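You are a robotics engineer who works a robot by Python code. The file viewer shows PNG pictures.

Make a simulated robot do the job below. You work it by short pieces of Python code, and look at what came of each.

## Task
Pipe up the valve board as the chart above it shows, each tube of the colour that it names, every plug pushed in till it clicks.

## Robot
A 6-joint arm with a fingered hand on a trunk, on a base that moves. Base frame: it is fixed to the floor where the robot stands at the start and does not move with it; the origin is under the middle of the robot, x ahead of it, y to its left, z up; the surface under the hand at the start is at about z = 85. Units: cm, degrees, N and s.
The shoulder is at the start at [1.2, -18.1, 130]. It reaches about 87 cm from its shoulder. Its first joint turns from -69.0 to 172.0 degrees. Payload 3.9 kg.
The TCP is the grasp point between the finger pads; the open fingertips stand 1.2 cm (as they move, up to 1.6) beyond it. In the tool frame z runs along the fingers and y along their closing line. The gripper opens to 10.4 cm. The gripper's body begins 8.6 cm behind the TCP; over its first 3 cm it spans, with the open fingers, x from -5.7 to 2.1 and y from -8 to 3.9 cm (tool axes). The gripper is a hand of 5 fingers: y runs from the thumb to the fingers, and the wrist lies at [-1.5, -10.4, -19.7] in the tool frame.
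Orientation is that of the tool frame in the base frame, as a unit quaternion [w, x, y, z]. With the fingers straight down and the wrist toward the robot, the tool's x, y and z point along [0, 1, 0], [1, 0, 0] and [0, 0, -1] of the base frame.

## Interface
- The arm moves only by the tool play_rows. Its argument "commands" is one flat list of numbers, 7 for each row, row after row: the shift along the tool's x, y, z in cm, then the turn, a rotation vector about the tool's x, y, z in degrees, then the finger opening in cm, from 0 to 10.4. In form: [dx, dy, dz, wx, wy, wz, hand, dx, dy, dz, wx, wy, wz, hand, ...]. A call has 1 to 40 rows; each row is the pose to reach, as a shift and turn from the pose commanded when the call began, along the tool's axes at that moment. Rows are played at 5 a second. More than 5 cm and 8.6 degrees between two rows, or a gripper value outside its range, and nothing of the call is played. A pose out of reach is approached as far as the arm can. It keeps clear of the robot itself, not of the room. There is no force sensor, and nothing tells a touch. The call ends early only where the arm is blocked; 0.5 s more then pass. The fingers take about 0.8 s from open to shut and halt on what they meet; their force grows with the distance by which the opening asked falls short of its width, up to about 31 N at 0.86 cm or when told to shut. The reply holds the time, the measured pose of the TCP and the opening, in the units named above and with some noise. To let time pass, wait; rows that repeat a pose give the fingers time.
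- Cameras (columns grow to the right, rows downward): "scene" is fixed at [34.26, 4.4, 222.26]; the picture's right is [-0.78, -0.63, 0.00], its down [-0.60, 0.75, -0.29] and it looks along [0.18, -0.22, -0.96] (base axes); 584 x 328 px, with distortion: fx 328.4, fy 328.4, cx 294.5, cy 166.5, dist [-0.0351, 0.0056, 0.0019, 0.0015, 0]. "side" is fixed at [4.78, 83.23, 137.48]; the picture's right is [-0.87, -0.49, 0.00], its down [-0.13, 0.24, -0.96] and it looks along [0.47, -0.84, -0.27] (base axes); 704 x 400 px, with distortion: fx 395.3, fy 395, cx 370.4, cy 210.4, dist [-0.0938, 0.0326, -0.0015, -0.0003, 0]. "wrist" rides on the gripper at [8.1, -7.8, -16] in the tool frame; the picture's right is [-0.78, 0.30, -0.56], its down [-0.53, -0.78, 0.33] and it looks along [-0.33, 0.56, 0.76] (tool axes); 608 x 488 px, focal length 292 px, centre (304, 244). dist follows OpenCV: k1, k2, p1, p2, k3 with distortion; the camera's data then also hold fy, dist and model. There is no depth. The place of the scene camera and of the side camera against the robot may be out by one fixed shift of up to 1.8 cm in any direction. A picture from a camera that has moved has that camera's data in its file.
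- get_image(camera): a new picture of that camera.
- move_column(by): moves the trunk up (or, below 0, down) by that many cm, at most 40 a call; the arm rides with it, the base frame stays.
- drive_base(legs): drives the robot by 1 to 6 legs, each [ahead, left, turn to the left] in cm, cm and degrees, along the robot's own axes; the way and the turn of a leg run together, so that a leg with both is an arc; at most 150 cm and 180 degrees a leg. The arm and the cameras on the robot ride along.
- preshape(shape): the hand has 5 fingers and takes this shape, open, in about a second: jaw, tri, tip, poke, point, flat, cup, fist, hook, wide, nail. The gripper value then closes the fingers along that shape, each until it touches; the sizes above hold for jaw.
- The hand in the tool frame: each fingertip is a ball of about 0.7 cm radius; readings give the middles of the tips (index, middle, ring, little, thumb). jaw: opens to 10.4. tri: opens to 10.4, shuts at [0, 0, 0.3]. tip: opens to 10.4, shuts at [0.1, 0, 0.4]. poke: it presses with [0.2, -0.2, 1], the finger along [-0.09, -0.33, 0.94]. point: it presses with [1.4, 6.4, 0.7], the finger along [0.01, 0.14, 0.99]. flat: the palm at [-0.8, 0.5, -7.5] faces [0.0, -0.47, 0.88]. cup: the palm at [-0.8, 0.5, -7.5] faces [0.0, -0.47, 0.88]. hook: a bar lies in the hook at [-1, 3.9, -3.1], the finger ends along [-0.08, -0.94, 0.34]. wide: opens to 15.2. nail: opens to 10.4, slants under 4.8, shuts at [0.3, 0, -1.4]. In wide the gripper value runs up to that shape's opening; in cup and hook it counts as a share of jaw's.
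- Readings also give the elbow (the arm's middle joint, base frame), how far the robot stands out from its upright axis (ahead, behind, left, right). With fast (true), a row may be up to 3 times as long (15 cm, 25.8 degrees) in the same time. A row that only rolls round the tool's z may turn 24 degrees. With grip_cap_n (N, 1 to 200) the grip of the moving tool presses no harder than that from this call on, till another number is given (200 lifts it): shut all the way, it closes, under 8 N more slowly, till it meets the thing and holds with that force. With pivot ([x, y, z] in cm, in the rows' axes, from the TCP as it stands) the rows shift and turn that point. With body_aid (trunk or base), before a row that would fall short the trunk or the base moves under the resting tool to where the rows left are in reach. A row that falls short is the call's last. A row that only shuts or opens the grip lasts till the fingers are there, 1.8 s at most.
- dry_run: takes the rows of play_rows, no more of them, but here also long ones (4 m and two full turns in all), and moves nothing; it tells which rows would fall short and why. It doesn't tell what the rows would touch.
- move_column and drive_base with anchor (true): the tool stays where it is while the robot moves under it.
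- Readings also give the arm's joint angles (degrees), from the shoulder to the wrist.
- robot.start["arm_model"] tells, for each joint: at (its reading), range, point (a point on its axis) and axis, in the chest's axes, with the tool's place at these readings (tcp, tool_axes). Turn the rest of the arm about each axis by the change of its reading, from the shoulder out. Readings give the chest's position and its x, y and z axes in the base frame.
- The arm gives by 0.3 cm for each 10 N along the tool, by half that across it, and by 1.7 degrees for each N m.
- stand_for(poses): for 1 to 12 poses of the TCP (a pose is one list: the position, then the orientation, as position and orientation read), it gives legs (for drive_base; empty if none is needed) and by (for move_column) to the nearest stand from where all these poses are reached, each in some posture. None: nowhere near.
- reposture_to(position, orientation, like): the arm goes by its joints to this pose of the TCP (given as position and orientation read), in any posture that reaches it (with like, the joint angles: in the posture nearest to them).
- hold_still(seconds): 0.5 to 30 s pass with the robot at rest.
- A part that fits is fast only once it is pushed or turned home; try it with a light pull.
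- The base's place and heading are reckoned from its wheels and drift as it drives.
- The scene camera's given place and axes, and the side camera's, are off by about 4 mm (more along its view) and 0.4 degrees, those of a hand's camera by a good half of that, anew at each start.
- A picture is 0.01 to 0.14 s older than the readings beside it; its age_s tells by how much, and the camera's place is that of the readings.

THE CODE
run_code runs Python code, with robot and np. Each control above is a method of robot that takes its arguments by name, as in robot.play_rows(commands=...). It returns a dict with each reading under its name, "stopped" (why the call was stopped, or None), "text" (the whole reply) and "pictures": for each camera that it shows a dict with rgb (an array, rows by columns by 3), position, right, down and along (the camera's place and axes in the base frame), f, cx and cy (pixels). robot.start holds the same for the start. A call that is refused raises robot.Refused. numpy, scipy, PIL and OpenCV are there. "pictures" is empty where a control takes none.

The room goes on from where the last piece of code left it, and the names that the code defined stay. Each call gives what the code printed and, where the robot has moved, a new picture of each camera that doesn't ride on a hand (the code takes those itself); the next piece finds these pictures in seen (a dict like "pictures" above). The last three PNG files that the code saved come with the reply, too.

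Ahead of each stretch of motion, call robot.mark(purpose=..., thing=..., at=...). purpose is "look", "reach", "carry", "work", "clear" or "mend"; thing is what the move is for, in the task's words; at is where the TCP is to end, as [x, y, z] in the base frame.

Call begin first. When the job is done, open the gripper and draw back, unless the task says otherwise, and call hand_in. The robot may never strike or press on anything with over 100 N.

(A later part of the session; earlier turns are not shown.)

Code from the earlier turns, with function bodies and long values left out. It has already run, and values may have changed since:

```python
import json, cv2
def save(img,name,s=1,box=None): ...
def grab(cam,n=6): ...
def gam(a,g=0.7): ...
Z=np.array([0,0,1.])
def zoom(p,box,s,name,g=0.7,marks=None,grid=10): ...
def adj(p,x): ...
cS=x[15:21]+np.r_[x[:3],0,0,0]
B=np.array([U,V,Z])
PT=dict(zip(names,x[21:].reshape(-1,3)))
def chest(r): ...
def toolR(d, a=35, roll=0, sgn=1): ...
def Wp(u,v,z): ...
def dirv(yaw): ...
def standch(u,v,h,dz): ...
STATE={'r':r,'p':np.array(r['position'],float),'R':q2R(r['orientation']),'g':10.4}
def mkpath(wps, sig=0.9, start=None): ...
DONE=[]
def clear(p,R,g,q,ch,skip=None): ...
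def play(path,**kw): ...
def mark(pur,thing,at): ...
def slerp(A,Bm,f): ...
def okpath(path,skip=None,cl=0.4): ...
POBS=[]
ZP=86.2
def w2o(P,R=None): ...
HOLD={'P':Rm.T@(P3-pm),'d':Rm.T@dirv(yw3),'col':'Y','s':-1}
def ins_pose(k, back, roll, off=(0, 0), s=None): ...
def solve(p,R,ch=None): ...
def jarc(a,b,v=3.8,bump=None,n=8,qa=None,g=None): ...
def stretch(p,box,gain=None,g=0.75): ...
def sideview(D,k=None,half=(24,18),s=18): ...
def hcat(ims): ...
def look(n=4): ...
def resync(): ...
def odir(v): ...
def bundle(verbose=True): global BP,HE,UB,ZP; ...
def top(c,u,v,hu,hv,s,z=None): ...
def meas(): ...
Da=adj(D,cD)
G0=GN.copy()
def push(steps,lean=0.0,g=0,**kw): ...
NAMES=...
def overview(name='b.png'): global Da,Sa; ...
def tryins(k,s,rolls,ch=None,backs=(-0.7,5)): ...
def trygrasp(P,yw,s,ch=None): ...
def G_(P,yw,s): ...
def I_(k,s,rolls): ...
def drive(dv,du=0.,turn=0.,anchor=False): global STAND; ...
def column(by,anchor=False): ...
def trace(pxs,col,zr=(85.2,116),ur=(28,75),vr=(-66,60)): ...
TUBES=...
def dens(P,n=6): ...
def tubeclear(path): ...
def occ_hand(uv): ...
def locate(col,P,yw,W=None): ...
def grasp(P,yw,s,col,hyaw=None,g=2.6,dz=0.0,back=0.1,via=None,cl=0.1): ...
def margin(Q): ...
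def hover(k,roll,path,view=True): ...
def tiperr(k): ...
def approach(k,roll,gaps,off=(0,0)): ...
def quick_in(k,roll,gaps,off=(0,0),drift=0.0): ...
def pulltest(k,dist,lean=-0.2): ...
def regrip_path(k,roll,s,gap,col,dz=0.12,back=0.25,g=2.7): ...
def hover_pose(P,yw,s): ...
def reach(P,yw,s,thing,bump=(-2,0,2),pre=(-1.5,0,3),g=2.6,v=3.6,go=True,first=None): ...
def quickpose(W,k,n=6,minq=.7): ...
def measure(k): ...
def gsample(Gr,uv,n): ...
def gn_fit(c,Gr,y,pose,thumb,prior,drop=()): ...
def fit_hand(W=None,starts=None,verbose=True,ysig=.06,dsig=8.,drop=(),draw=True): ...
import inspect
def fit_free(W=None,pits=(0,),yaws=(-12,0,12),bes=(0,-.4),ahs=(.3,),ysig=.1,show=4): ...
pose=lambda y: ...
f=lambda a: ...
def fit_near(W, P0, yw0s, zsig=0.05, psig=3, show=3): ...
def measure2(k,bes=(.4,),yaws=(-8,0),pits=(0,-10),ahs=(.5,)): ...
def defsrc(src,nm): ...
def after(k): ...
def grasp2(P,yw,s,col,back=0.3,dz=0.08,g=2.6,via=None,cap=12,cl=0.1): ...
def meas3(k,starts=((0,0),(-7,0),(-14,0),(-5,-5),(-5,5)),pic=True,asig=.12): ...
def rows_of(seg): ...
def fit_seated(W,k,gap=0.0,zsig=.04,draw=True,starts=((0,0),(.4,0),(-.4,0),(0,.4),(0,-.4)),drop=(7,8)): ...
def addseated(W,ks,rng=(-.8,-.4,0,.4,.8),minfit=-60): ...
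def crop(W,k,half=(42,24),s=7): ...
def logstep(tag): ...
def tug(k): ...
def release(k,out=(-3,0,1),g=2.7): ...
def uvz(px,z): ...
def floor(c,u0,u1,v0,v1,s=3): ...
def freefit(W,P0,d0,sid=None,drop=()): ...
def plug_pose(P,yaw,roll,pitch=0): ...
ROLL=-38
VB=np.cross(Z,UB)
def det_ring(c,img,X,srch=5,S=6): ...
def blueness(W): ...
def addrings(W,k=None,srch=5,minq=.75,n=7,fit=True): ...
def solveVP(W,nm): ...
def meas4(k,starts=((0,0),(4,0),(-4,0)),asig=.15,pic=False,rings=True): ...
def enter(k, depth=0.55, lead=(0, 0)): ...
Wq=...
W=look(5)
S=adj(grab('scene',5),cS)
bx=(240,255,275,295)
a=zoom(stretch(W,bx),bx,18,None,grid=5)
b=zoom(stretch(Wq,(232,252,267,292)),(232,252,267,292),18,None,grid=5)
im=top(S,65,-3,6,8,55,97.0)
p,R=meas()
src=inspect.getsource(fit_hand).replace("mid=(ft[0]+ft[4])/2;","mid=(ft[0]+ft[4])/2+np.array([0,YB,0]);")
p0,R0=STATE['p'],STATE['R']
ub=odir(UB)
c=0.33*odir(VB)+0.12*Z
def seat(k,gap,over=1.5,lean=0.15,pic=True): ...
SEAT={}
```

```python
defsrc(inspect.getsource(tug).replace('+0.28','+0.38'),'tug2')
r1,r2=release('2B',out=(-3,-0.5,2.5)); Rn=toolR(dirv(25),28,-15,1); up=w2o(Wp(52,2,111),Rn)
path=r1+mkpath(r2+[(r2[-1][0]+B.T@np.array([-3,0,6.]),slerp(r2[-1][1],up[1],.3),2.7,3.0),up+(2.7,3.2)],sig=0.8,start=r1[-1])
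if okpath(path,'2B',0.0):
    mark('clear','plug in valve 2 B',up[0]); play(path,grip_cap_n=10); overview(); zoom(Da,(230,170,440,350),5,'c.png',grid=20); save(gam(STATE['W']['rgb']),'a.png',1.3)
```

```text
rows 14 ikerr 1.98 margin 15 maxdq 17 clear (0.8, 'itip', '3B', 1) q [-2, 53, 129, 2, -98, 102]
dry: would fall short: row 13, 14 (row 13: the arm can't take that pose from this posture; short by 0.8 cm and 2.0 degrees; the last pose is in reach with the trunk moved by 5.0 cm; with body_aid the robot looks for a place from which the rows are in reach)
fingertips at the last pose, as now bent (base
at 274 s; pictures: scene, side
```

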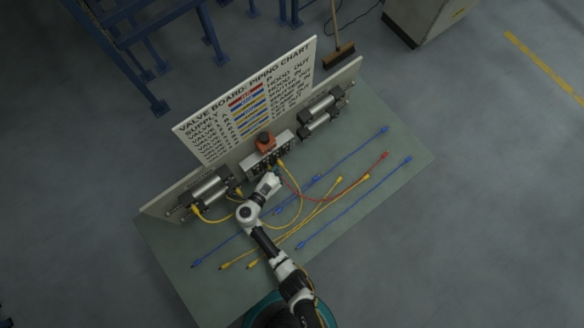

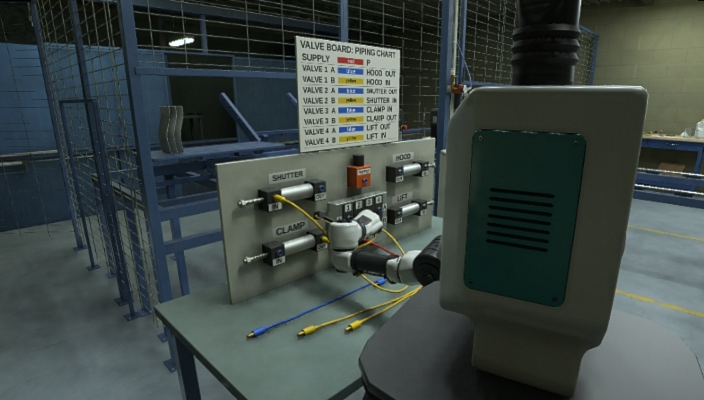

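```python
up=w2o(Wp(57,2,112),toolR(dirv(8),28,-25,1))
path=r1+mkpath(r2+[(r2[-1][0]+B.T@np.array([-1.5,0,5.]),slerp(r2[-1][1],up[1],.3),2.7,3.0),up+(2.7,3.2)],sig=0.8,start=r1[-1])
if okpath(path,'2B',0.0):
    mark('clear','plug in valve 2 B',up[0]); play(path,grip_cap_n=10); overview(); zoom(Da,(230,170,440,350),5,'c.png',grid=20); save(gam(STATE['W']['rgb']),'a.png',1.3)
for u0,v0 in ((0,40),(-8,40),(-8,46),(-12,40),(-8,34)):
    ch=standch(u0,v0,14,0); o=[]
    for (u,v,z,yw_,ro) in ((50,5,110,30,-15),(44,12,104,60,-5),(41,18,97,85,0),(42,22.5,89,90,0),(42,25.5,85.8,90,0),(44,10,102,50,10),(54,-8,104,10,30),(63,-11.5,97,0,40),(66.8,-11.5,97,0,40),(66.8,-11.5,97,0,25)):
        R=toolR(dirv(yw_),28,ro,1); o.append(int(solve(Wp(u,v,z)-R@G0,R,ch)[1]))
    print(u0,v0,o)
```

```text
rows 13 ikerr 0.01 margin 18 maxdq 9 clear (0.8, 'itip', '3B', 1) q [20, 25, 107, -37, -95, 81]
t 277.3 uvz [ 56.78   0.97 112.06] err [ 0.05 -0.19  0.06] (reply [-0.08 -0.22  0.1 ] ) rot 0.4 grip 2.72 tips [0.22, 2.07, -1.4] [0.19, -2.14, -1.52] q [20, 24, 108, -38, -95, 81] 
0 40 [-9, -9, -9, 19, 23, -9, -9, 20, -1, 15]
-8 40 [28, -9, 20, 32, 22, -9, 28, -9, -9, -9]
-8 46 [14, -9, -9, 34, 35, -9, 25, -9, -9, -9]
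-12 40 [32, 24, 27, 30, 23, 29, 24, -9, -9, -9]
-8 34 [25, 14, 18, 17, 9, 18, 26, -9, -9, -9]
at 277 s; pictures: scene, side, b.png, c.png, a.png
```

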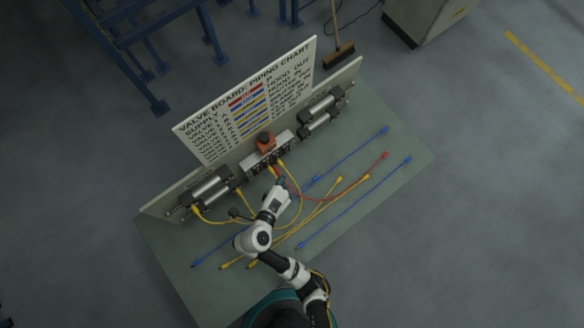

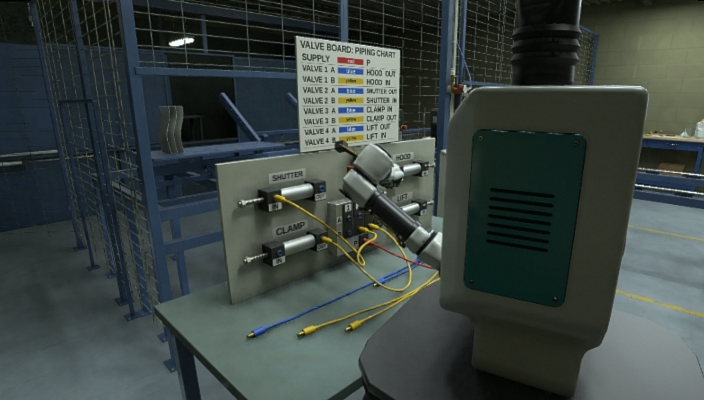

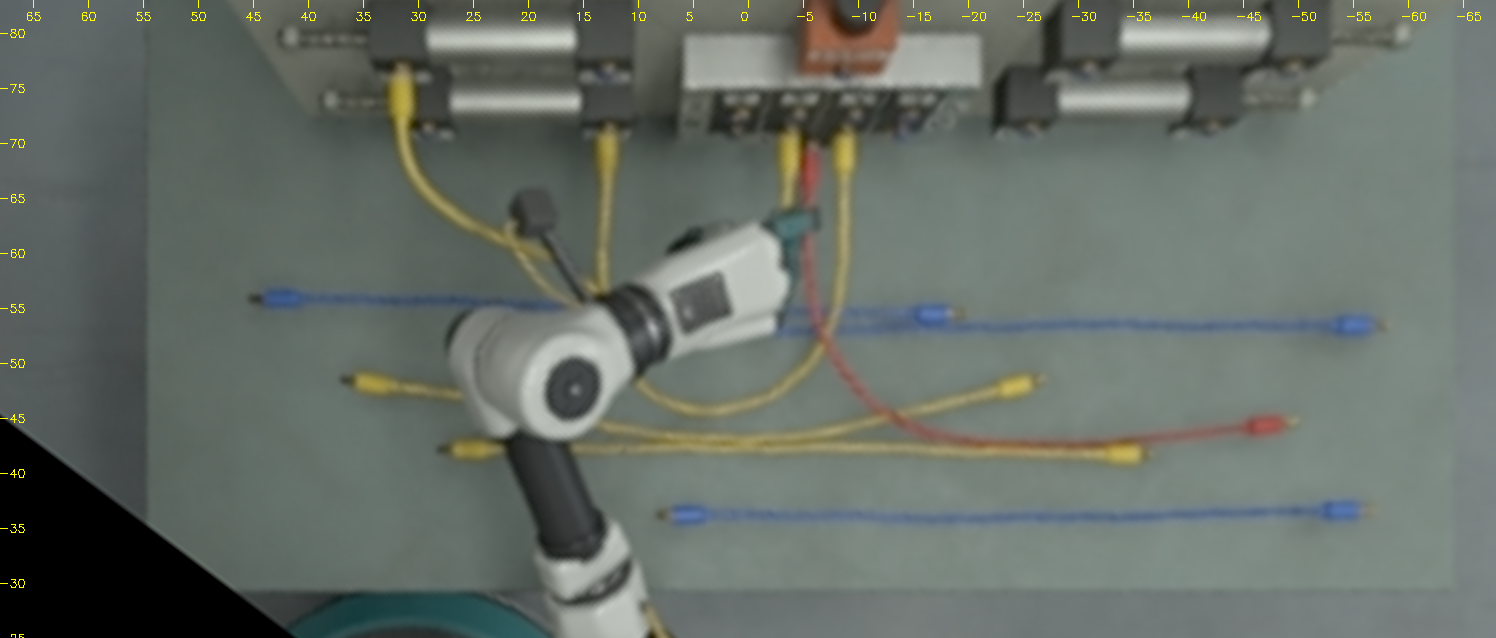

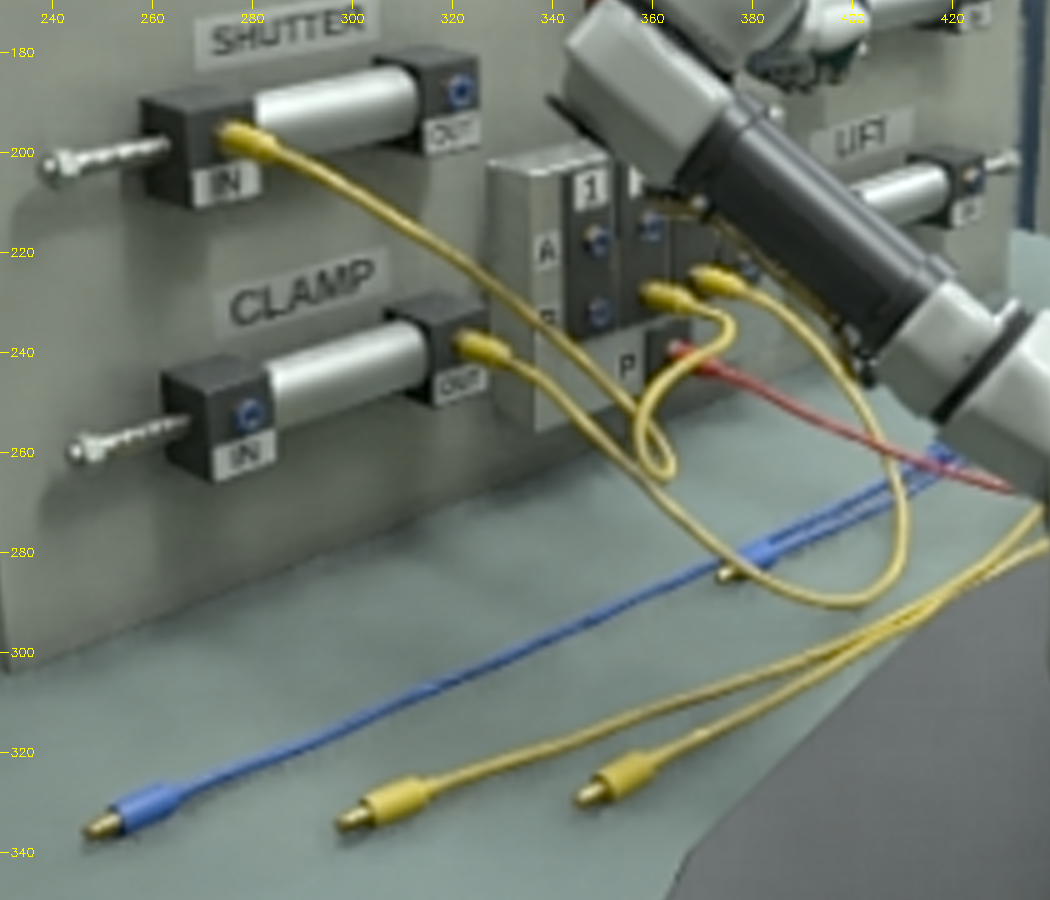

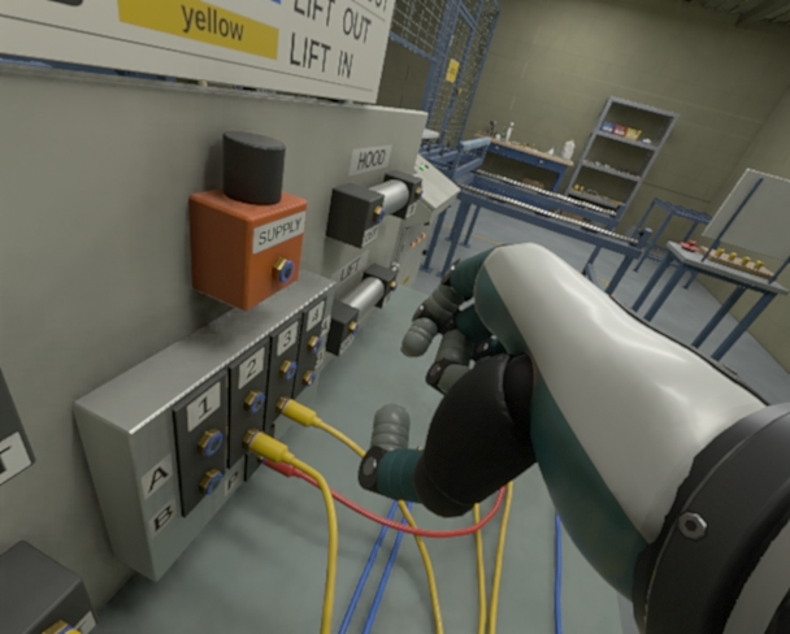

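```python
TUBES.clear()
def setT(k,pts): TUBES[k]=np.array([Wp(*a) for a in pts])
setT('Y1',[(64.5,28,112.5),(60,27,111),(57,22,106),(55,15,100),(53.5,9,94),(52,8,90.5),(52,12,90),(53,12,95),(55,4,96),(58,-1,96.5),(64,-2.3,97)])
setT('Y2',[(64.5,13,97.5),(58,13.2,96),(50,11.5,92),(45.5,4,89.5),(48,-3,90.5),(55,-7,94),(64,-6.9,97)])
setT('R',[(64.7,-4.6,92.3),(58,-4.8,92.3),(52,-6.5,92),(46,-11,90),(43,-18,87),(42.7,-28,85.5),(44.5,-47,85.6)])
def reach2(P,yw,s,thing,col,via=(),bump=(0,0,0),pre=(-1,0,3),g=2.6,v=3.6,go=True,rel=None,cl=0.4,reg=True):
    # optional release, then on to the hover over a lying plug; returns its refined pose
    hv,Rg=hover_pose(P,yw,s)
    if s==-1: hv=hv-1.0*Z
    r1=[];w=[]
    if rel: r1,w=rel; w=list(w)
    else: resync()
    a=w[-1][:3] if w else (STATE['p'],STATE['R'],STATE['g'])
    for x in via: w+=jarc(a,(x[0],x[1],g),v); a=(x[0],x[1],g)
    w+=jarc(a,(hv+B.T@np.array(pre,float),Rg,g),v,bump=B.T@np.array(bump,float))+[(hv,Rg,g,2.2)]
    path=r1+mkpath(w,sig=0.85,start=r1[-1] if r1 else None); ok=okpath(path,DONE[-1] if rel else None,cl if not rel else -0.1); tubeclear(path[(5 if rel else 0):])
    if not(go and ok): print(np.array([B@p for p,R,g in path[::4]]).round(1).tolist()); return None
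    mark('reach',thing,hv); play(path,grip_cap_n=10); W=look(4)
    if reg:
        nm=addrings(W,srch=8,minq=.85)
        if any(o[0]==nm for o in POBS): bundle(False)
    P1,yw1,im1=locate(col,P,yw,W); save(hcat([gam(W['rgb']).astype(np.uint8),im1]),'a.png'); return P1,yw1
mark('reach','left plug of the front yellow tube',Wp(42,22.5,89)); drive(0.5,-12.0)
res=reach2(Wp(42.1,25.5,ZP),90,1,'left plug of the front yellow tube','Y',bump=(-2,0,1))
```

```text
drove [-12.5   39.96   0.  ] -1.5 tcp [ 43.93   1.39 112.22] 
rows 17 ikerr 0.01 margin 20 maxdq 7 clear (3.9, 'lpip', 'table', 16) q [4, 26, 102, 38, -60, 27]
tubes {'Y1': (6.4, 'lmcp', 16), 'Y2': (4.4, 'lmcp', 16), 'R': (17.4, 'lpip', 8)}
t 282.8 uvz [42.34 22.18 87.5 ] err [ 0.19 -0.04 -0.16] (reply [ 0.07 -0.01 -0.07] ) rot 0.2 grip 2.72 tips [0.22, 2.07, -1.4] [0.19, -2.14, -1.52] q [4, 25, 103, 37, -61, 27] 
W44 
plug [41.81 25.34 85.85] yaw 89.8 off 0.95 rms 0.15
at 283 s; pictures: scene, side, a.png
```

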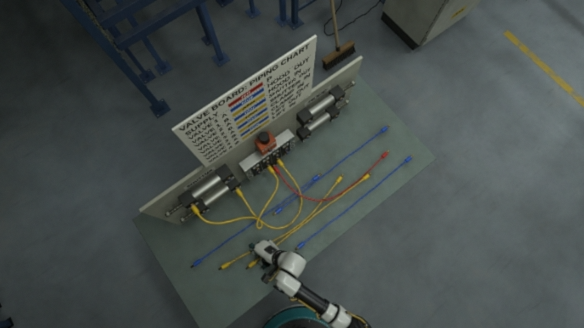

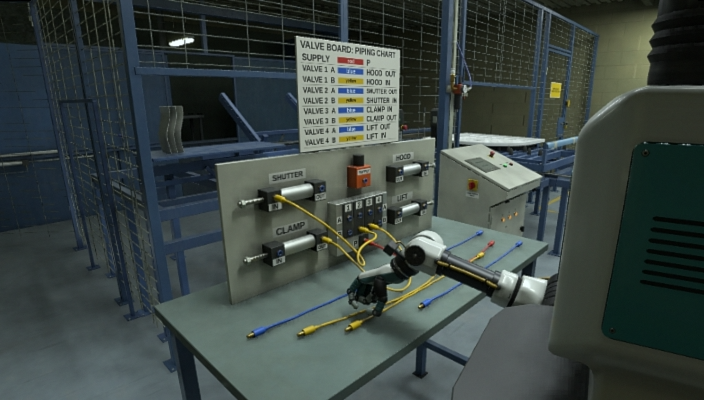

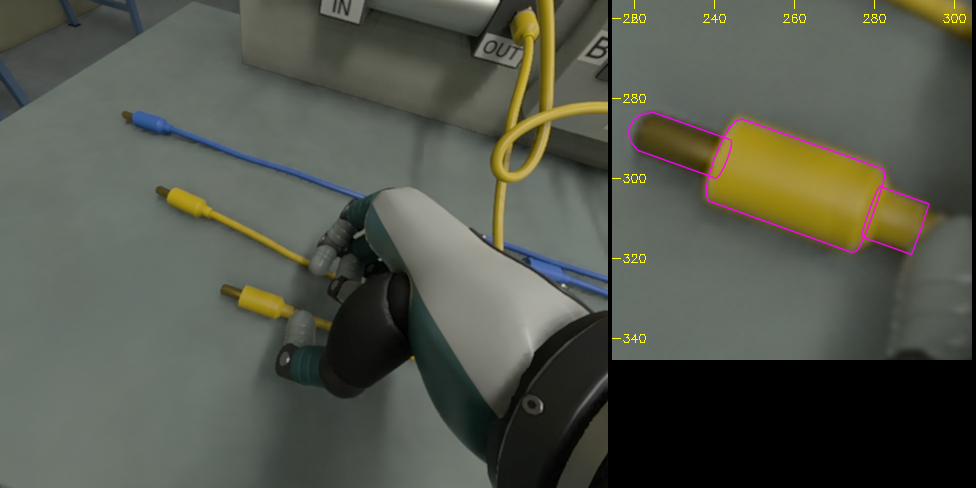

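```python
P,yw=res; im=grasp2(P,yw,1,'Y',back=0.35,dz=0.1)
def gripok(): 
    ft=np.array(STATE['r']['fingertips']); d=HOLD['d']; s=HOLD['s']; be=(HOLD['P']-(ft[0]+ft[4])/2)@np.array([-s*d[2],0,s*d[0]]); return HOLD['fit']<-55 and -0.25<be<0.42 and (ft[0,1]-ft[4,1])/2>1.18
save(hcat([gam(STATE['W']['rgb']).astype(np.uint8),im]),'a.png')
ROLL=38
for v0 in (18,22,26): print(v0); tryins('4B',1,(30,38),standch(0,v0,14,0))
if gripok():
    resync(); p0,R0=STATE['p'],STATE['R']; w1=plug_pose(Wp(43,20,96),70,5); w2=plug_pose(Wp(45,13,106),35,15)
    path=mkpath([(p0+1.6*Z,R0,0,1.1),w1+(0,3.2),w2+(0,3.4)],sig=0.9); tubeclear(path)
    if okpath(path):
        mark('carry','yellow tube plug to valve 4 B',ins_pose('4B',2.7,ROLL)[0]); play(path,grip_cap_n=22); fit_hand(starts=[(0,0),(-8,0)],draw=False,asig=.2)
        drive(-18.0,12.5); im=fit_hand(starts=[(0,0),(-8,0)],asig=.2); S=adj(grab('scene',3),cS); save(top(S,54,0,29,68,11),'b.png'); save(hcat([gam(STATE['W']['rgb']).astype(np.uint8),im[60:620,60:620]]),'a.png')
```

```text
rows 6 ikerr 0.01 margin 24 maxdq 3 clear (0.8, 'lpip', 'table', 5) q [4, 19, 99, 32, -59, 24]
t 286.2 uvz [41.89 24.61 84.67] err [-0.01 -0.2   0.12] (reply [-0.24 -0.06  0.11] ) rot 0.2 grip 1.14 tips [0.35, 1.18, -1.45] [0.25, -1.35, -1.64] q [4, 19, 100, 31, -59, 24] 
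expected ahead 0.55 below 0.32 side 0.04 half-width 1.27
  fit -80.3 [ 0.51 -0.02 -0.9 ] pitch 1.5 yaw -2.2 |  fit -80.3 [ 0.52 -0.02 -0.91] pitch 1.4 yaw -2.2 | below tips 0.45 ahead 0.50
18
  4B 1 30 [24, 19] (1.2, 'itip', 'valve') [19, 30, 96, 15, -95, 119]
  4B 1 38 [25, 22] (1.1, 'tip', '4A') [18, 35, 97, 27, -92, 124]
22
  4B 1 30 [27, 23] (1.2, 'itip', 'valve') [17, 37, 94, 22, -92, 120]
  4B 1 38 [28, 27] (1.1, 'tip', '4A') [16, 42, 94, 34, -88, 123]
26
  4B 1 30 [30, 27] (1.2, 'itip', 'valve') [16, 43, 91, 28, -87, 119]
  4B 1 38 [30, 31] (1.1, 'tip', '4A') [14, 48, 90, 40, -83, 122]
at 286 s; pictures: scene, side, a.png
```

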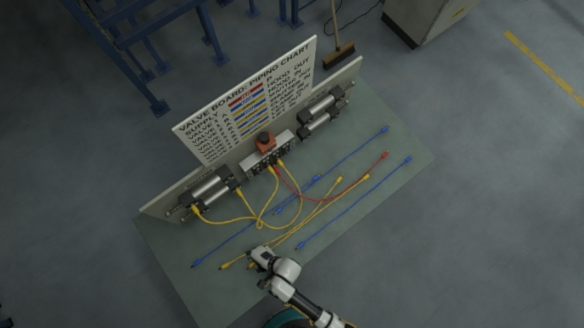

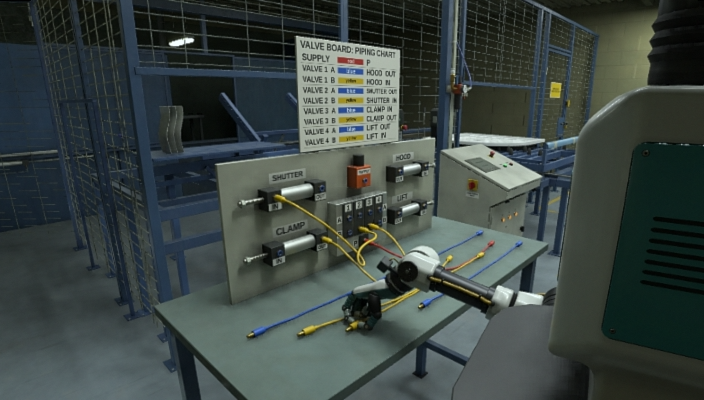

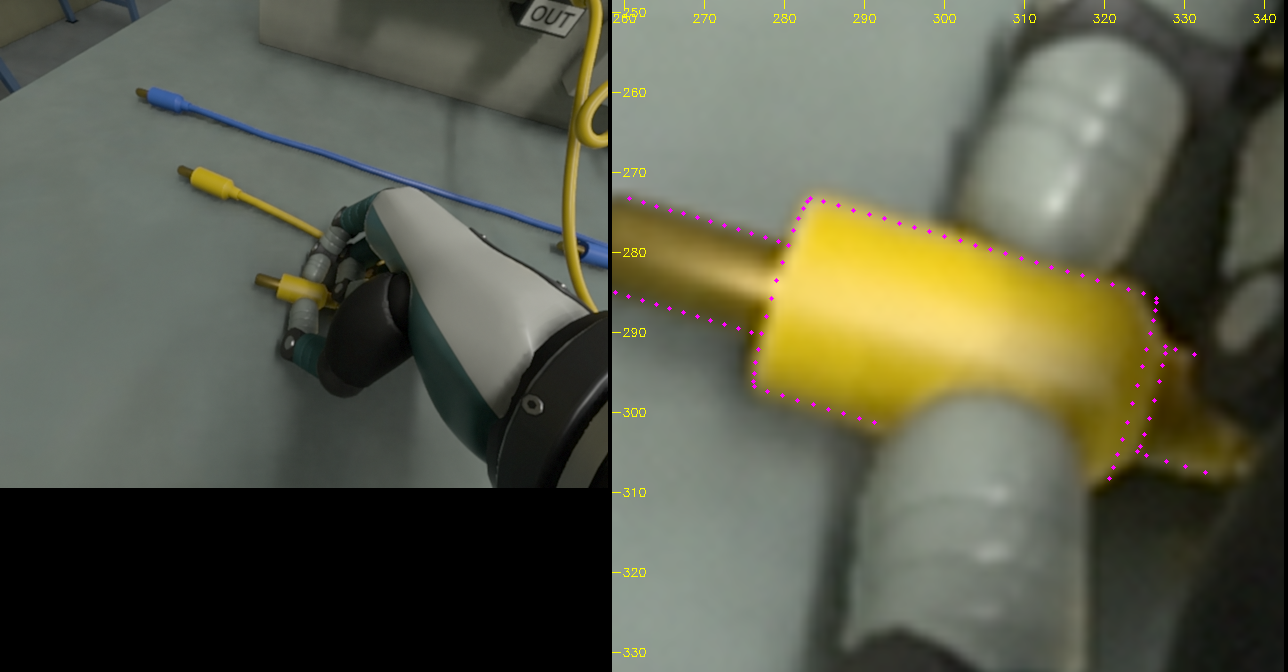

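```python
p,R=STATE['p']-0.3*Z,STATE['R']; play([(p,R,0)],grip_cap_n=3); d=HOLD['d']; HOLD['P']=HOLD['P']-0.2*np.array([-d[2],0,d[0]])
im=fit_hand(starts=[(0,0),(0,4)],asig=.2); save(hcat([gam(STATE['W']['rgb']).astype(np.uint8),im]),'a.png')
if gripok():
    resync(); p0,R0=STATE['p'],STATE['R']; w1=plug_pose(Wp(43,20,96),70,5); w2=plug_pose(Wp(45,13,106),35,15)
    path=[(p0,R0,0)]+mkpath([(p0+1.6*Z,R0,0,1.1),w1+(0,3.2),w2+(0,3.4)],sig=0.9); tubeclear(path)
    if okpath(path):
        mark('carry','yellow tube plug to valve 4 B',ins_pose('4B',2.7,ROLL)[0]); play(path,grip_cap_n=22); fit_hand(starts=[(0,0),(-8,0)],draw=False,asig=.2)
        drive(-18.0,12.5); im=fit_hand(starts=[(0,0),(-8,0)],asig=.2); S=adj(grab('scene',3),cS); save(top(S,54,0,29,68,11),'b.png'); save(hcat([gam(STATE['W']['rgb']).astype(np.uint8),im[60:620,60:620]]),'a.png')
```

```text
t 286.9 uvz [41.8  24.7  84.58] err [-0.1  -0.11  0.33] (reply [-0.13  0.02  0.27] ) rot 0.3 grip 1.14 tips [0.35, 1.18, -1.45] [0.25, -1.35, -1.64] q [4, 19, 100, 31, -59, 24] 
  fit -79.1 [ 0.51 -0.   -0.97] pitch 1.7 yaw -1.7 |  fit -79.0 [ 0.51 -0.01 -0.97] pitch 1.6 yaw -1.7 | below tips 0.40 ahead 0.47
tubes {'Y1': (7.3, 'ipip', 7), 'Y2': (5.6, 'lmcp', 4), 'R': (19.4, 'lmcp', 7)}
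rows 14 ikerr 0.01 margin 15 maxdq 9 clear (0.8, 'lpip', 'table', 0) q [19, 35, 113, 21, -100, 89]
t 290.3 uvz [ 45.12  12.9  104.3 ] err [ 0.05  0.06 -0.34] (reply [ 0.09  0.1  -0.37] ) rot 0.2 grip 0.97 tips [0.33, 1.19, -1.32] [0.06, -1.26, -1.53] q [19, 33, 114, 19, -101, 88] 
  fit -88.4 [ 0.37  0.02 -0.87] pitch -4.4 yaw -3.3 |  fit -87.4 [ 0.4   0.01 -0.88] pitch -6.1 yaw -4.0 | below tips 0.44 ahead 0.39
drove [ 0.06 22.35  0.  ] -1.5 tcp [ 57.66  -5.09 104.22] 
  fit -68.6 [ 0.22  0.13 -0.66] pitch -4.3 yaw -2.4 |  fit -68.0 [ 0.22  0.14 -0.67] pitch -5.3 yaw -2.2 | below tips 0.72 ahead 0.33
at 293 s; pictures: scene, side, b.png, a.png
```

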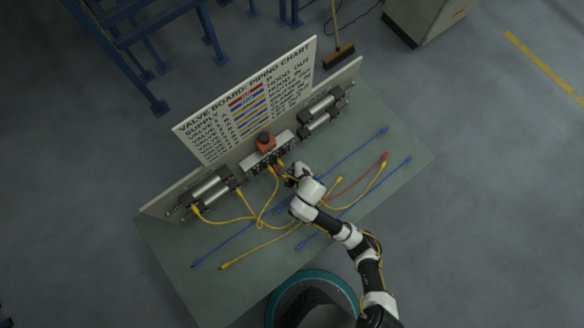

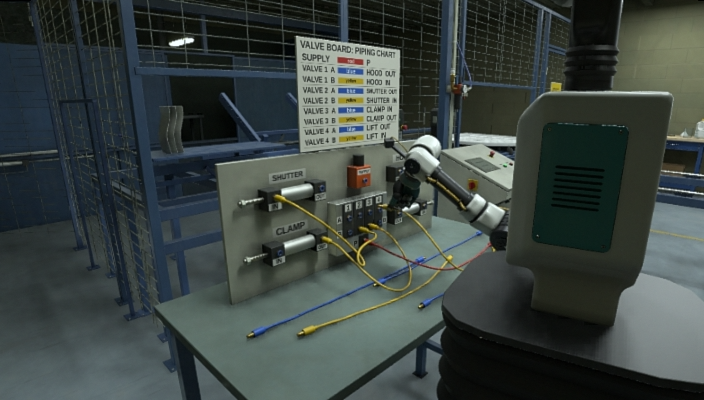

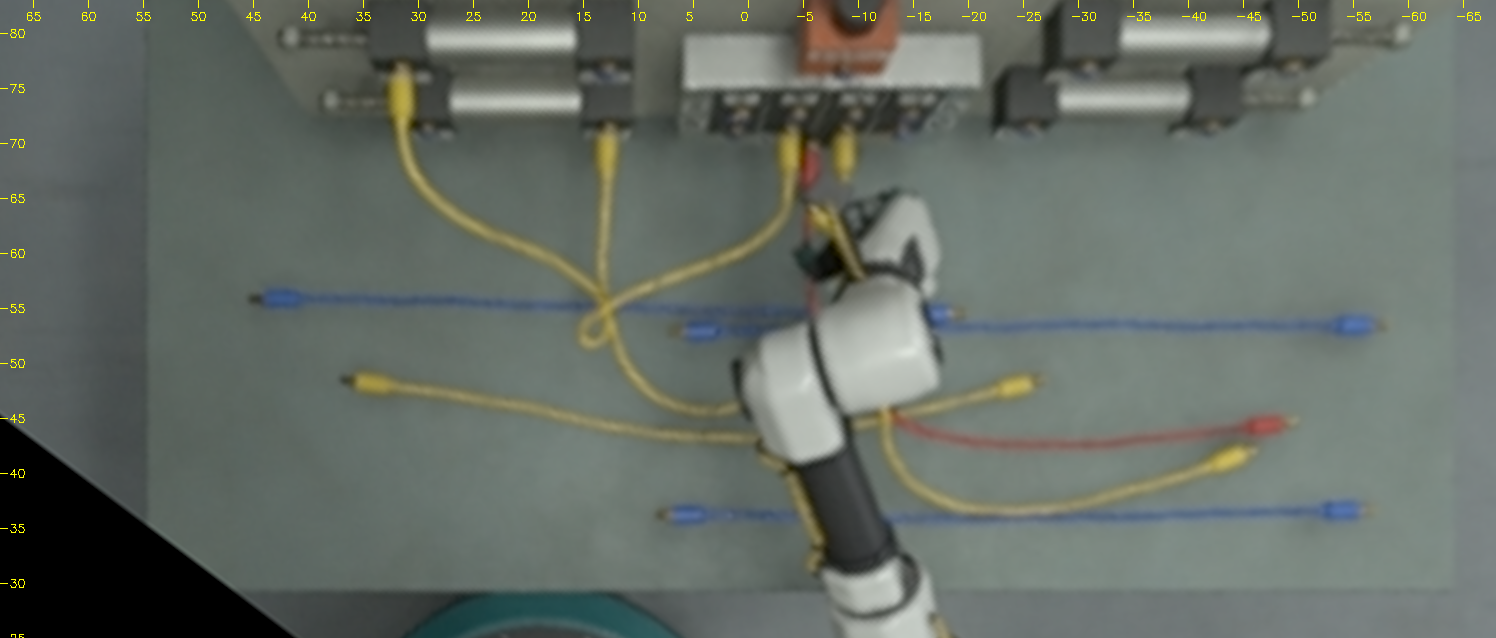

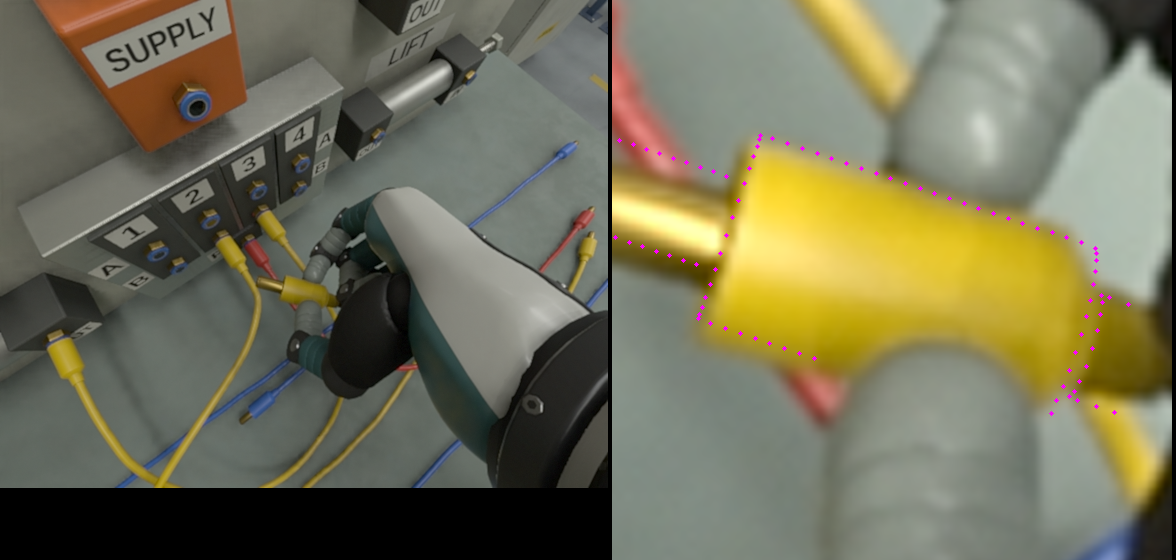

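```python
W=look(1); im=fit_hand(starts=[(0,0),(0,4)],asig=.2); save(hcat([gam(W['rgb']).astype(np.uint8),im[60:620,60:620]]),'a.png'); print(STATE['r']['fingertips'],STATE['r']['grip_width'])
```

```text
fit -77.6 [ 0.22  0.08 -0.68] pitch -4.3 yaw -6.4 |  fit -68.9 [ 0.2   0.15 -0.65] pitch -5.0 yaw -2.2 | below tips 0.70 ahead 0.33
[[0.37, 1.19, -1.39], [-0.92, -0.22, -5.87], [-2.49, -0.38, -6.61], [-3.69, -0.56, -7.12], [0.04, -1.26, -1.52]] 0.95
at 293 s; pictures: a.png
```

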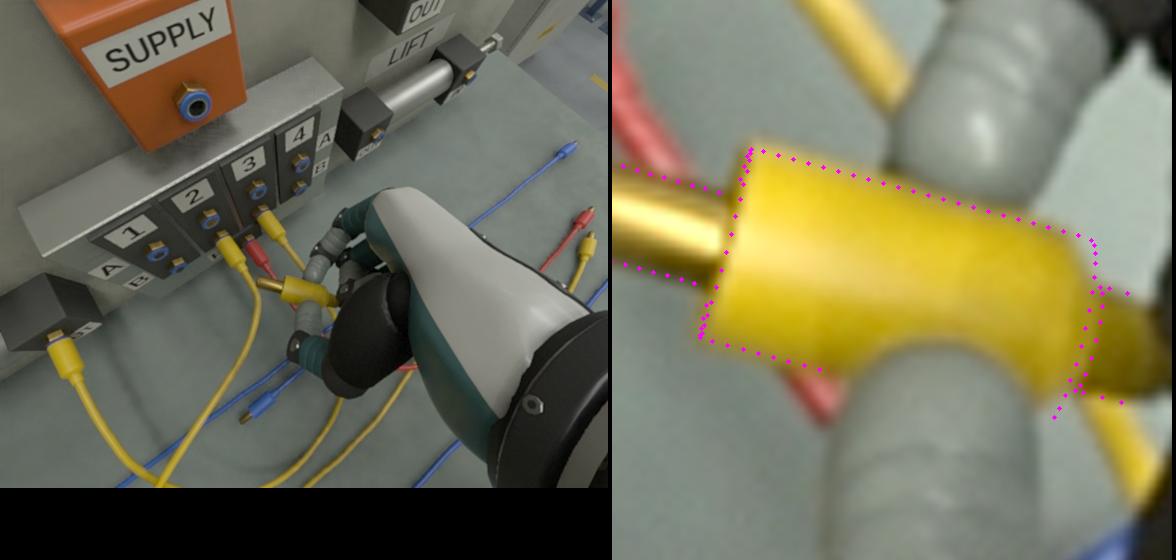

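```python
W=look(6); nm=addrings(W,srch=12,minq=.85); bundle(); fit_hand(starts=[(0,0),(0,3),(4,0)],asig=.2,draw=False)
def to_port(k,roll,via=(),gap=2.5,v=3.0,cap=None,pre=1.9):
    resync(); pv,Rv=ins_pose(k,gap,roll); pw,_=ins_pose(k,gap+pre,roll)
    path=mkpath(list(via)+[(pw+0.4*Z,Rv,0,v),(pv,Rv,0,1.1)],sig=0.8); tubeclear(path)
    if not okpath(path,k): return False
    return play(path,**({'grip_cap_n':cap} if cap else {}))
def auto_in(k,roll,starts=((0,0),(-5,0),(5,0))):
    tip=meas4(k,starts=starts); a=tiperr(k)[1]
    if HOLD['fit']>-60 or a>14: meas4(k,pic=True,rings=False); return False
    mark('work','plug into '+NAMES[k],ins_pose(k,0,roll)[0])
    if a>4 or np.hypot(tip[1],tip[2])>0.35 or tip[0]<-0.9:
        if not approach(k,roll,[2.3,2.05] if tip[0]<-0.7 else [2.05]): return False
        tip=meas4(k)
    if np.hypot(tip[1],tip[2])<0.4 and HOLD['fit']<-60 and tip[0]<0.05:
        enter(k); meas4(k,asig=.3,pic=True); L=logstep('in'); print(L[:4]); return L[2]>-0.25
    meas4(k,pic=True,rings=False); return False
if to_port('4B',ROLL,gap=2.3): auto_in('4B',ROLL)
```

```text
W45 1B(1.7,0.3 q0.91 n61) 4B(1.0,0.7 q0.86 n42) 1A(2.2,0.3 q0.97 n106) 2A(1.7,0.2 q0.89 n90) 3A(1.5,0.3 q0.94 n77) 4A(1.2,0.5 q0.97 n67) SUP(3.5,1.7 q0.90 n425)
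rms 0.54 HE [-0.14  0.03  0.21  0.01 -0.13 -0.12] sd [0.03 0.02 0.05 0.04 0.04 0.04] board [  0.15  67.36  -4.59   4.61 101.53  97.03  92.32 112.21  17.53  32.52  97.64 112.66   0.04] SO [0.59, 0.95, 0.66] ZP 85.87 lastVP [-0.   -0.02 -0.08 -0.08 -0.01  0.01] viewrms [1.2, 1.2, 0.6, 0.5]
  fit -76.6 [ 0.2   0.08 -0.66] pitch -3.8 yaw -6.6 |  fit -76.6 [ 0.2   0.08 -0.67] pitch -3.9 yaw -6.5 | below tips 0.73 ahead 0.32
tubes {'Y1': (7.5, 'tip', 10), 'Y2': (3.8, 'tip', 10), 'R': (8.4, 'ttip', 10)}
rows 11 ikerr 0.00 margin 15 maxdq 6 clear (1.7, 'cam', 'ho', 9) q [31, 33, 80, 25, -98, 116]
t 295.2 uvz [ 63.29 -12.06  96.61] err [-0.04 -0.01  0.07] (reply [-0.15 -0.01  0.03] ) rot 0.3 grip 0.95 tips [0.37, 1.19, -1.39] [0.04, -1.26, -1.52] q [30, 33, 82, 26, -99, 117] 
W46 4B(0.3,0.0 q0.94 n74) 4A(0.2,0.5 q0.92 n142) 3A(-0.2,0.8 q0.92 n145) LIO(0.5,1.0 q0.95 n94)
  VP [-0.01 -0.01 -0.   -0.09  0.02  0.1 ] rms 0.8
  fit -81.8 [ 0.29  0.02 -0.76] pitch -8.4 yaw -9.1 |  fit -81.0 [ 0.27  0.04 -0.74] pitch -7.4 yaw -8.8 | below tips 0.62 ahead 0.32
tip rel port (in,left,up) [-0.58 -0.13  0.48] gap face-mouth 2.28 dir yaw -0.8 pitch 5.2
rows 2 ikerr 0.00 margin 13 maxdq 5 clear (0.4, 'cam', 'ho', 1) q [37, 31, 73, 23, -102, 112]
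at 295 s; pictures: scene, side
```

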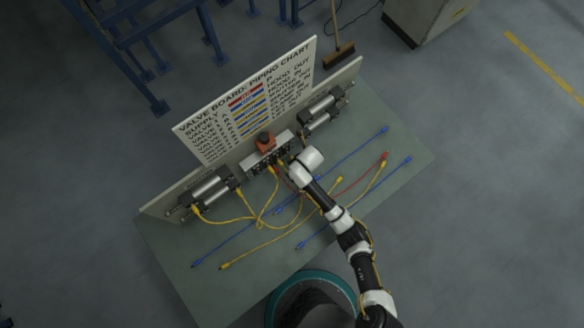

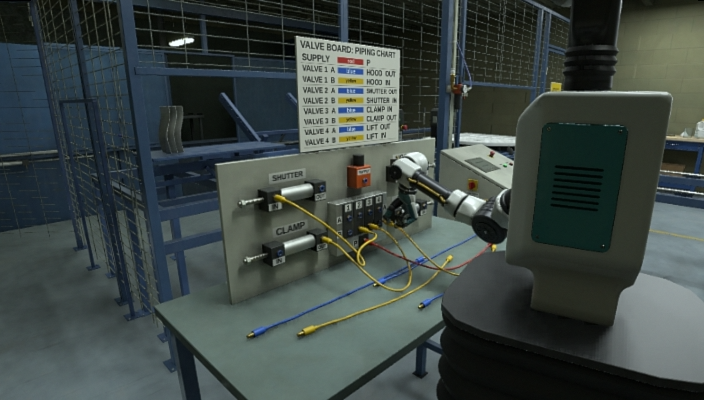

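```python
W=look(6); tip=meas4('4B',starts=((0,0),(5,3),(-5,-3)),pic=True); D=grab('side',8); save(sideview(D,'4B',(20,14),25),'c.png')
p,R=meas(); q=np.array(STATE['r']['joint angles'])
for s in (0,1.2,1.9): print(s,clear(p+s*odir(UB)-0.45*Z,R,1,q,chest(STATE['r']),'4B'))
```

```text
W47 4B(0.3,0.0 q0.94 n74) 4A(0.2,0.5 q0.91 n142) 3A(0.0,0.7 q0.92 n145) LIO(0.5,1.0 q0.95 n94)
  VP [-0.01 -0.02 -0.01 -0.06  0.02  0.09] rms 0.7
  fit -81.6 [ 0.28  0.03 -0.75] pitch -7.8 yaw -8.9 |  fit -81.4 [ 0.28  0.03 -0.77] pitch -7.4 yaw -8.6 | below tips 0.63 ahead 0.32
tip rel port (in,left,up) [-0.59 -0.12  0.45] gap face-mouth 2.29 dir yaw -0.6 pitch 4.7
0 (1.5, 'cam', 'ho')
1.2 (0.7, 'cam', 'ho')
1.9 (0.3, 'cam', 'ho')
at 295 s; pictures: a.png, c.png
```

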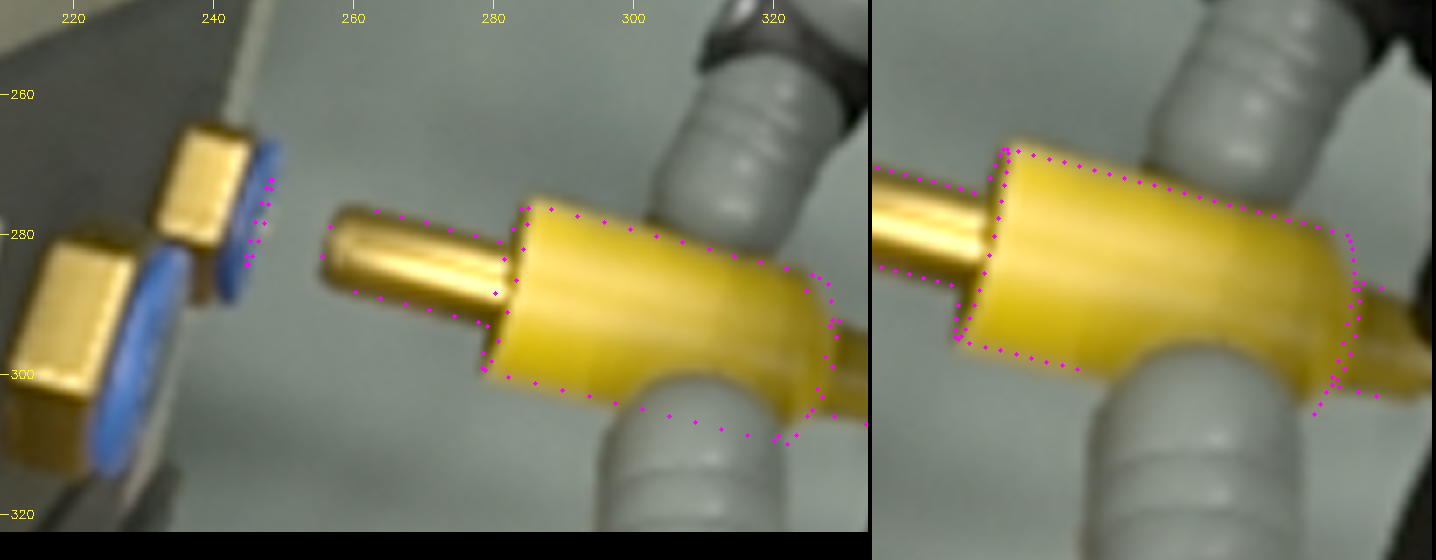

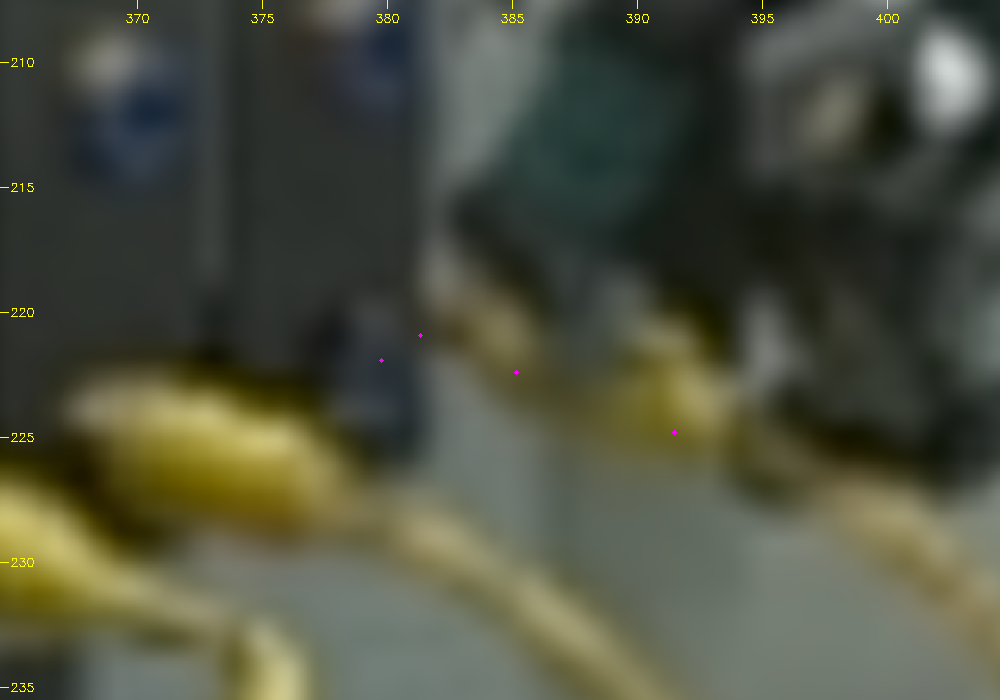

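```python
mark('work','plug into valve 4 B',ins_pose('4B',0,ROLL)[0])
tip,a=tiperr('4B'); resync(); p0,R0=STATE['p'],STATE['R']; ub=odir(UB); c=-tip[1]*odir(VB)-(tip[2]+0.12)*Z
play([(p0+c*.7+0.1*ub,R0,0),(p0+c+0.4*ub,R0,0),(p0+c+0.75*ub,R0,0),(p0+c+1.1*ub,R0,0)]); meas4('4B',asig=.3,pic=True); print(logstep('in')[:4])
```

```text
t 296.5 uvz [ 64.27 -12.02  95.82] err [-0.14 -0.03 -0.22] (reply [-0.26 -0.08 -0.31] ) rot 0.2 grip 0.95 tips [0.37, 1.19, -1.39] [-0.07, -1.36, -1.53] q [33, 31, 78, 24, -97, 115] 
W48 4A(1.3,-0.3 q0.88 n136) 3A(1.2,0.2 q0.91 n142) LIO(1.5,-0.7 q0.96 n91)
  VP [-0.07  0.03  0.05 -0.03  0.02  0.04] rms 0.3
  fit -78.3 [ 0.19  0.06 -0.69] pitch -3.3 yaw -8.1 |  fit -77.8 [ 0.28  0.01 -0.75] pitch -8.7 yaw -10.5 | below tips 0.67 ahead 0.35
tip rel port (in,left,up) [ 0.38  0.16 -0.7 ] gap face-mouth 1.31 dir yaw 1.7 pitch 0.5
('in', 64.51, -0.16, 0.0098)
at 296 s; pictures: scene, side, a.png
```

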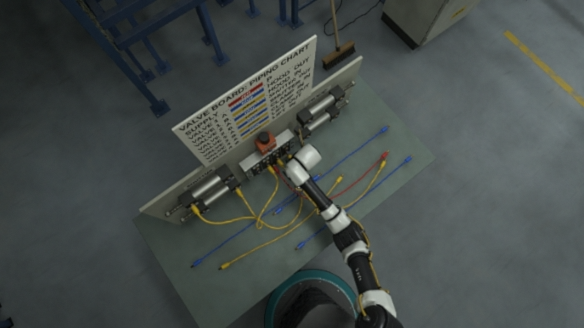

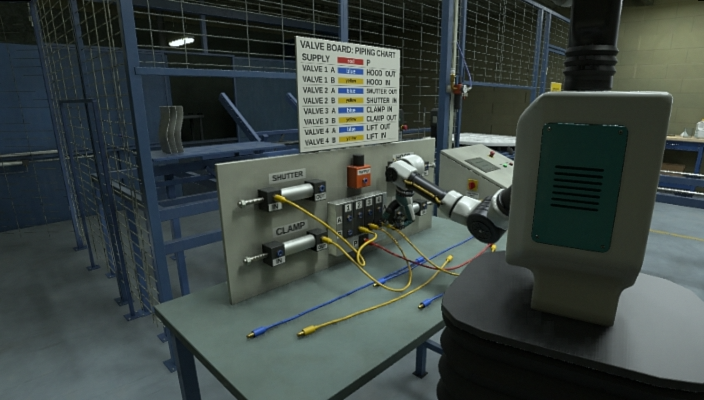

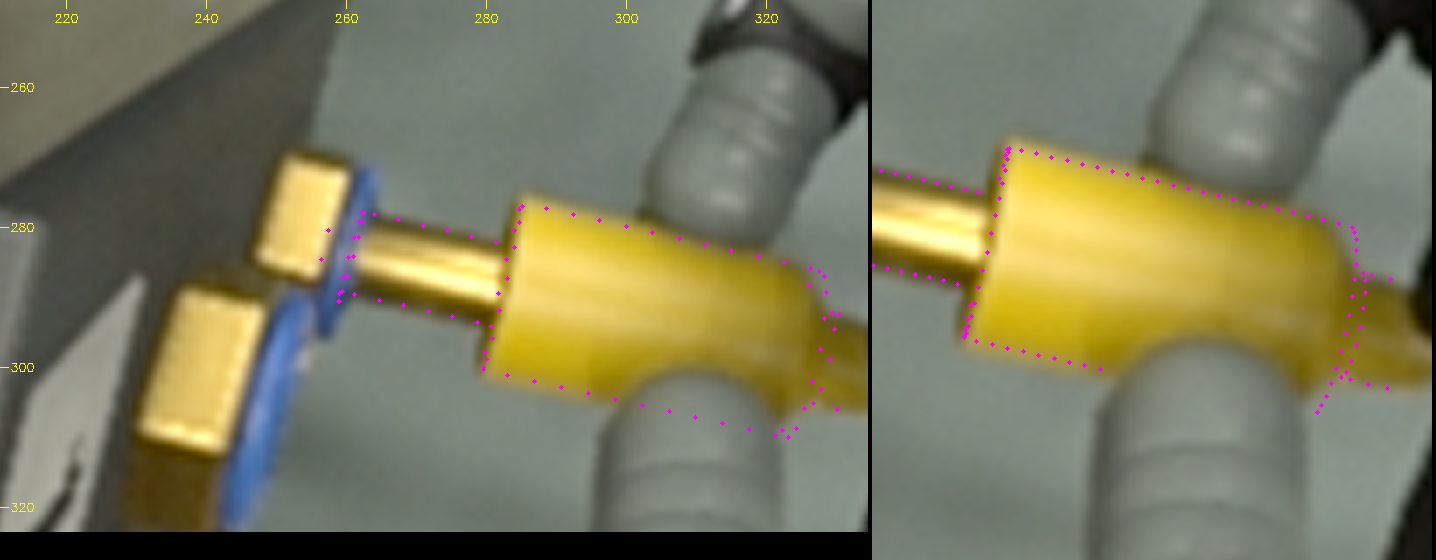

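```python
D=grab('side',12); W=look(8); S=adj(grab('scene',6),cS); save(hcat([sideview(D,'4B',(16,12),28),zoom(stretch(W,(245,262,290,305)),(245,262,290,305),15,None,grid=5)]),'a.png'); meas4('4B',starts=((0,0),(-6,-2),(-10,-4)),asig=.3)
```

```text
W49 4A(1.3,-0.3 q0.88 n136) 3A(1.2,0.2 q0.91 n142) LIO(1.5,-0.7 q0.96 n91)
  VP [-0.07  0.03  0.05 -0.03  0.02  0.04] rms 0.3
  fit -78.8 [ 0.18  0.07 -0.68] pitch -2.8 yaw -8.1 |  fit -78.5 [ 0.18  0.07 -0.67] pitch -3.6 yaw -8.4 | below tips 0.69 ahead 0.35
tip rel port (in,left,up) [ 0.38  0.18 -0.75] gap face-mouth 1.32 dir yaw 1.9 pitch 0.1
at 296 s; pictures: a.png
```

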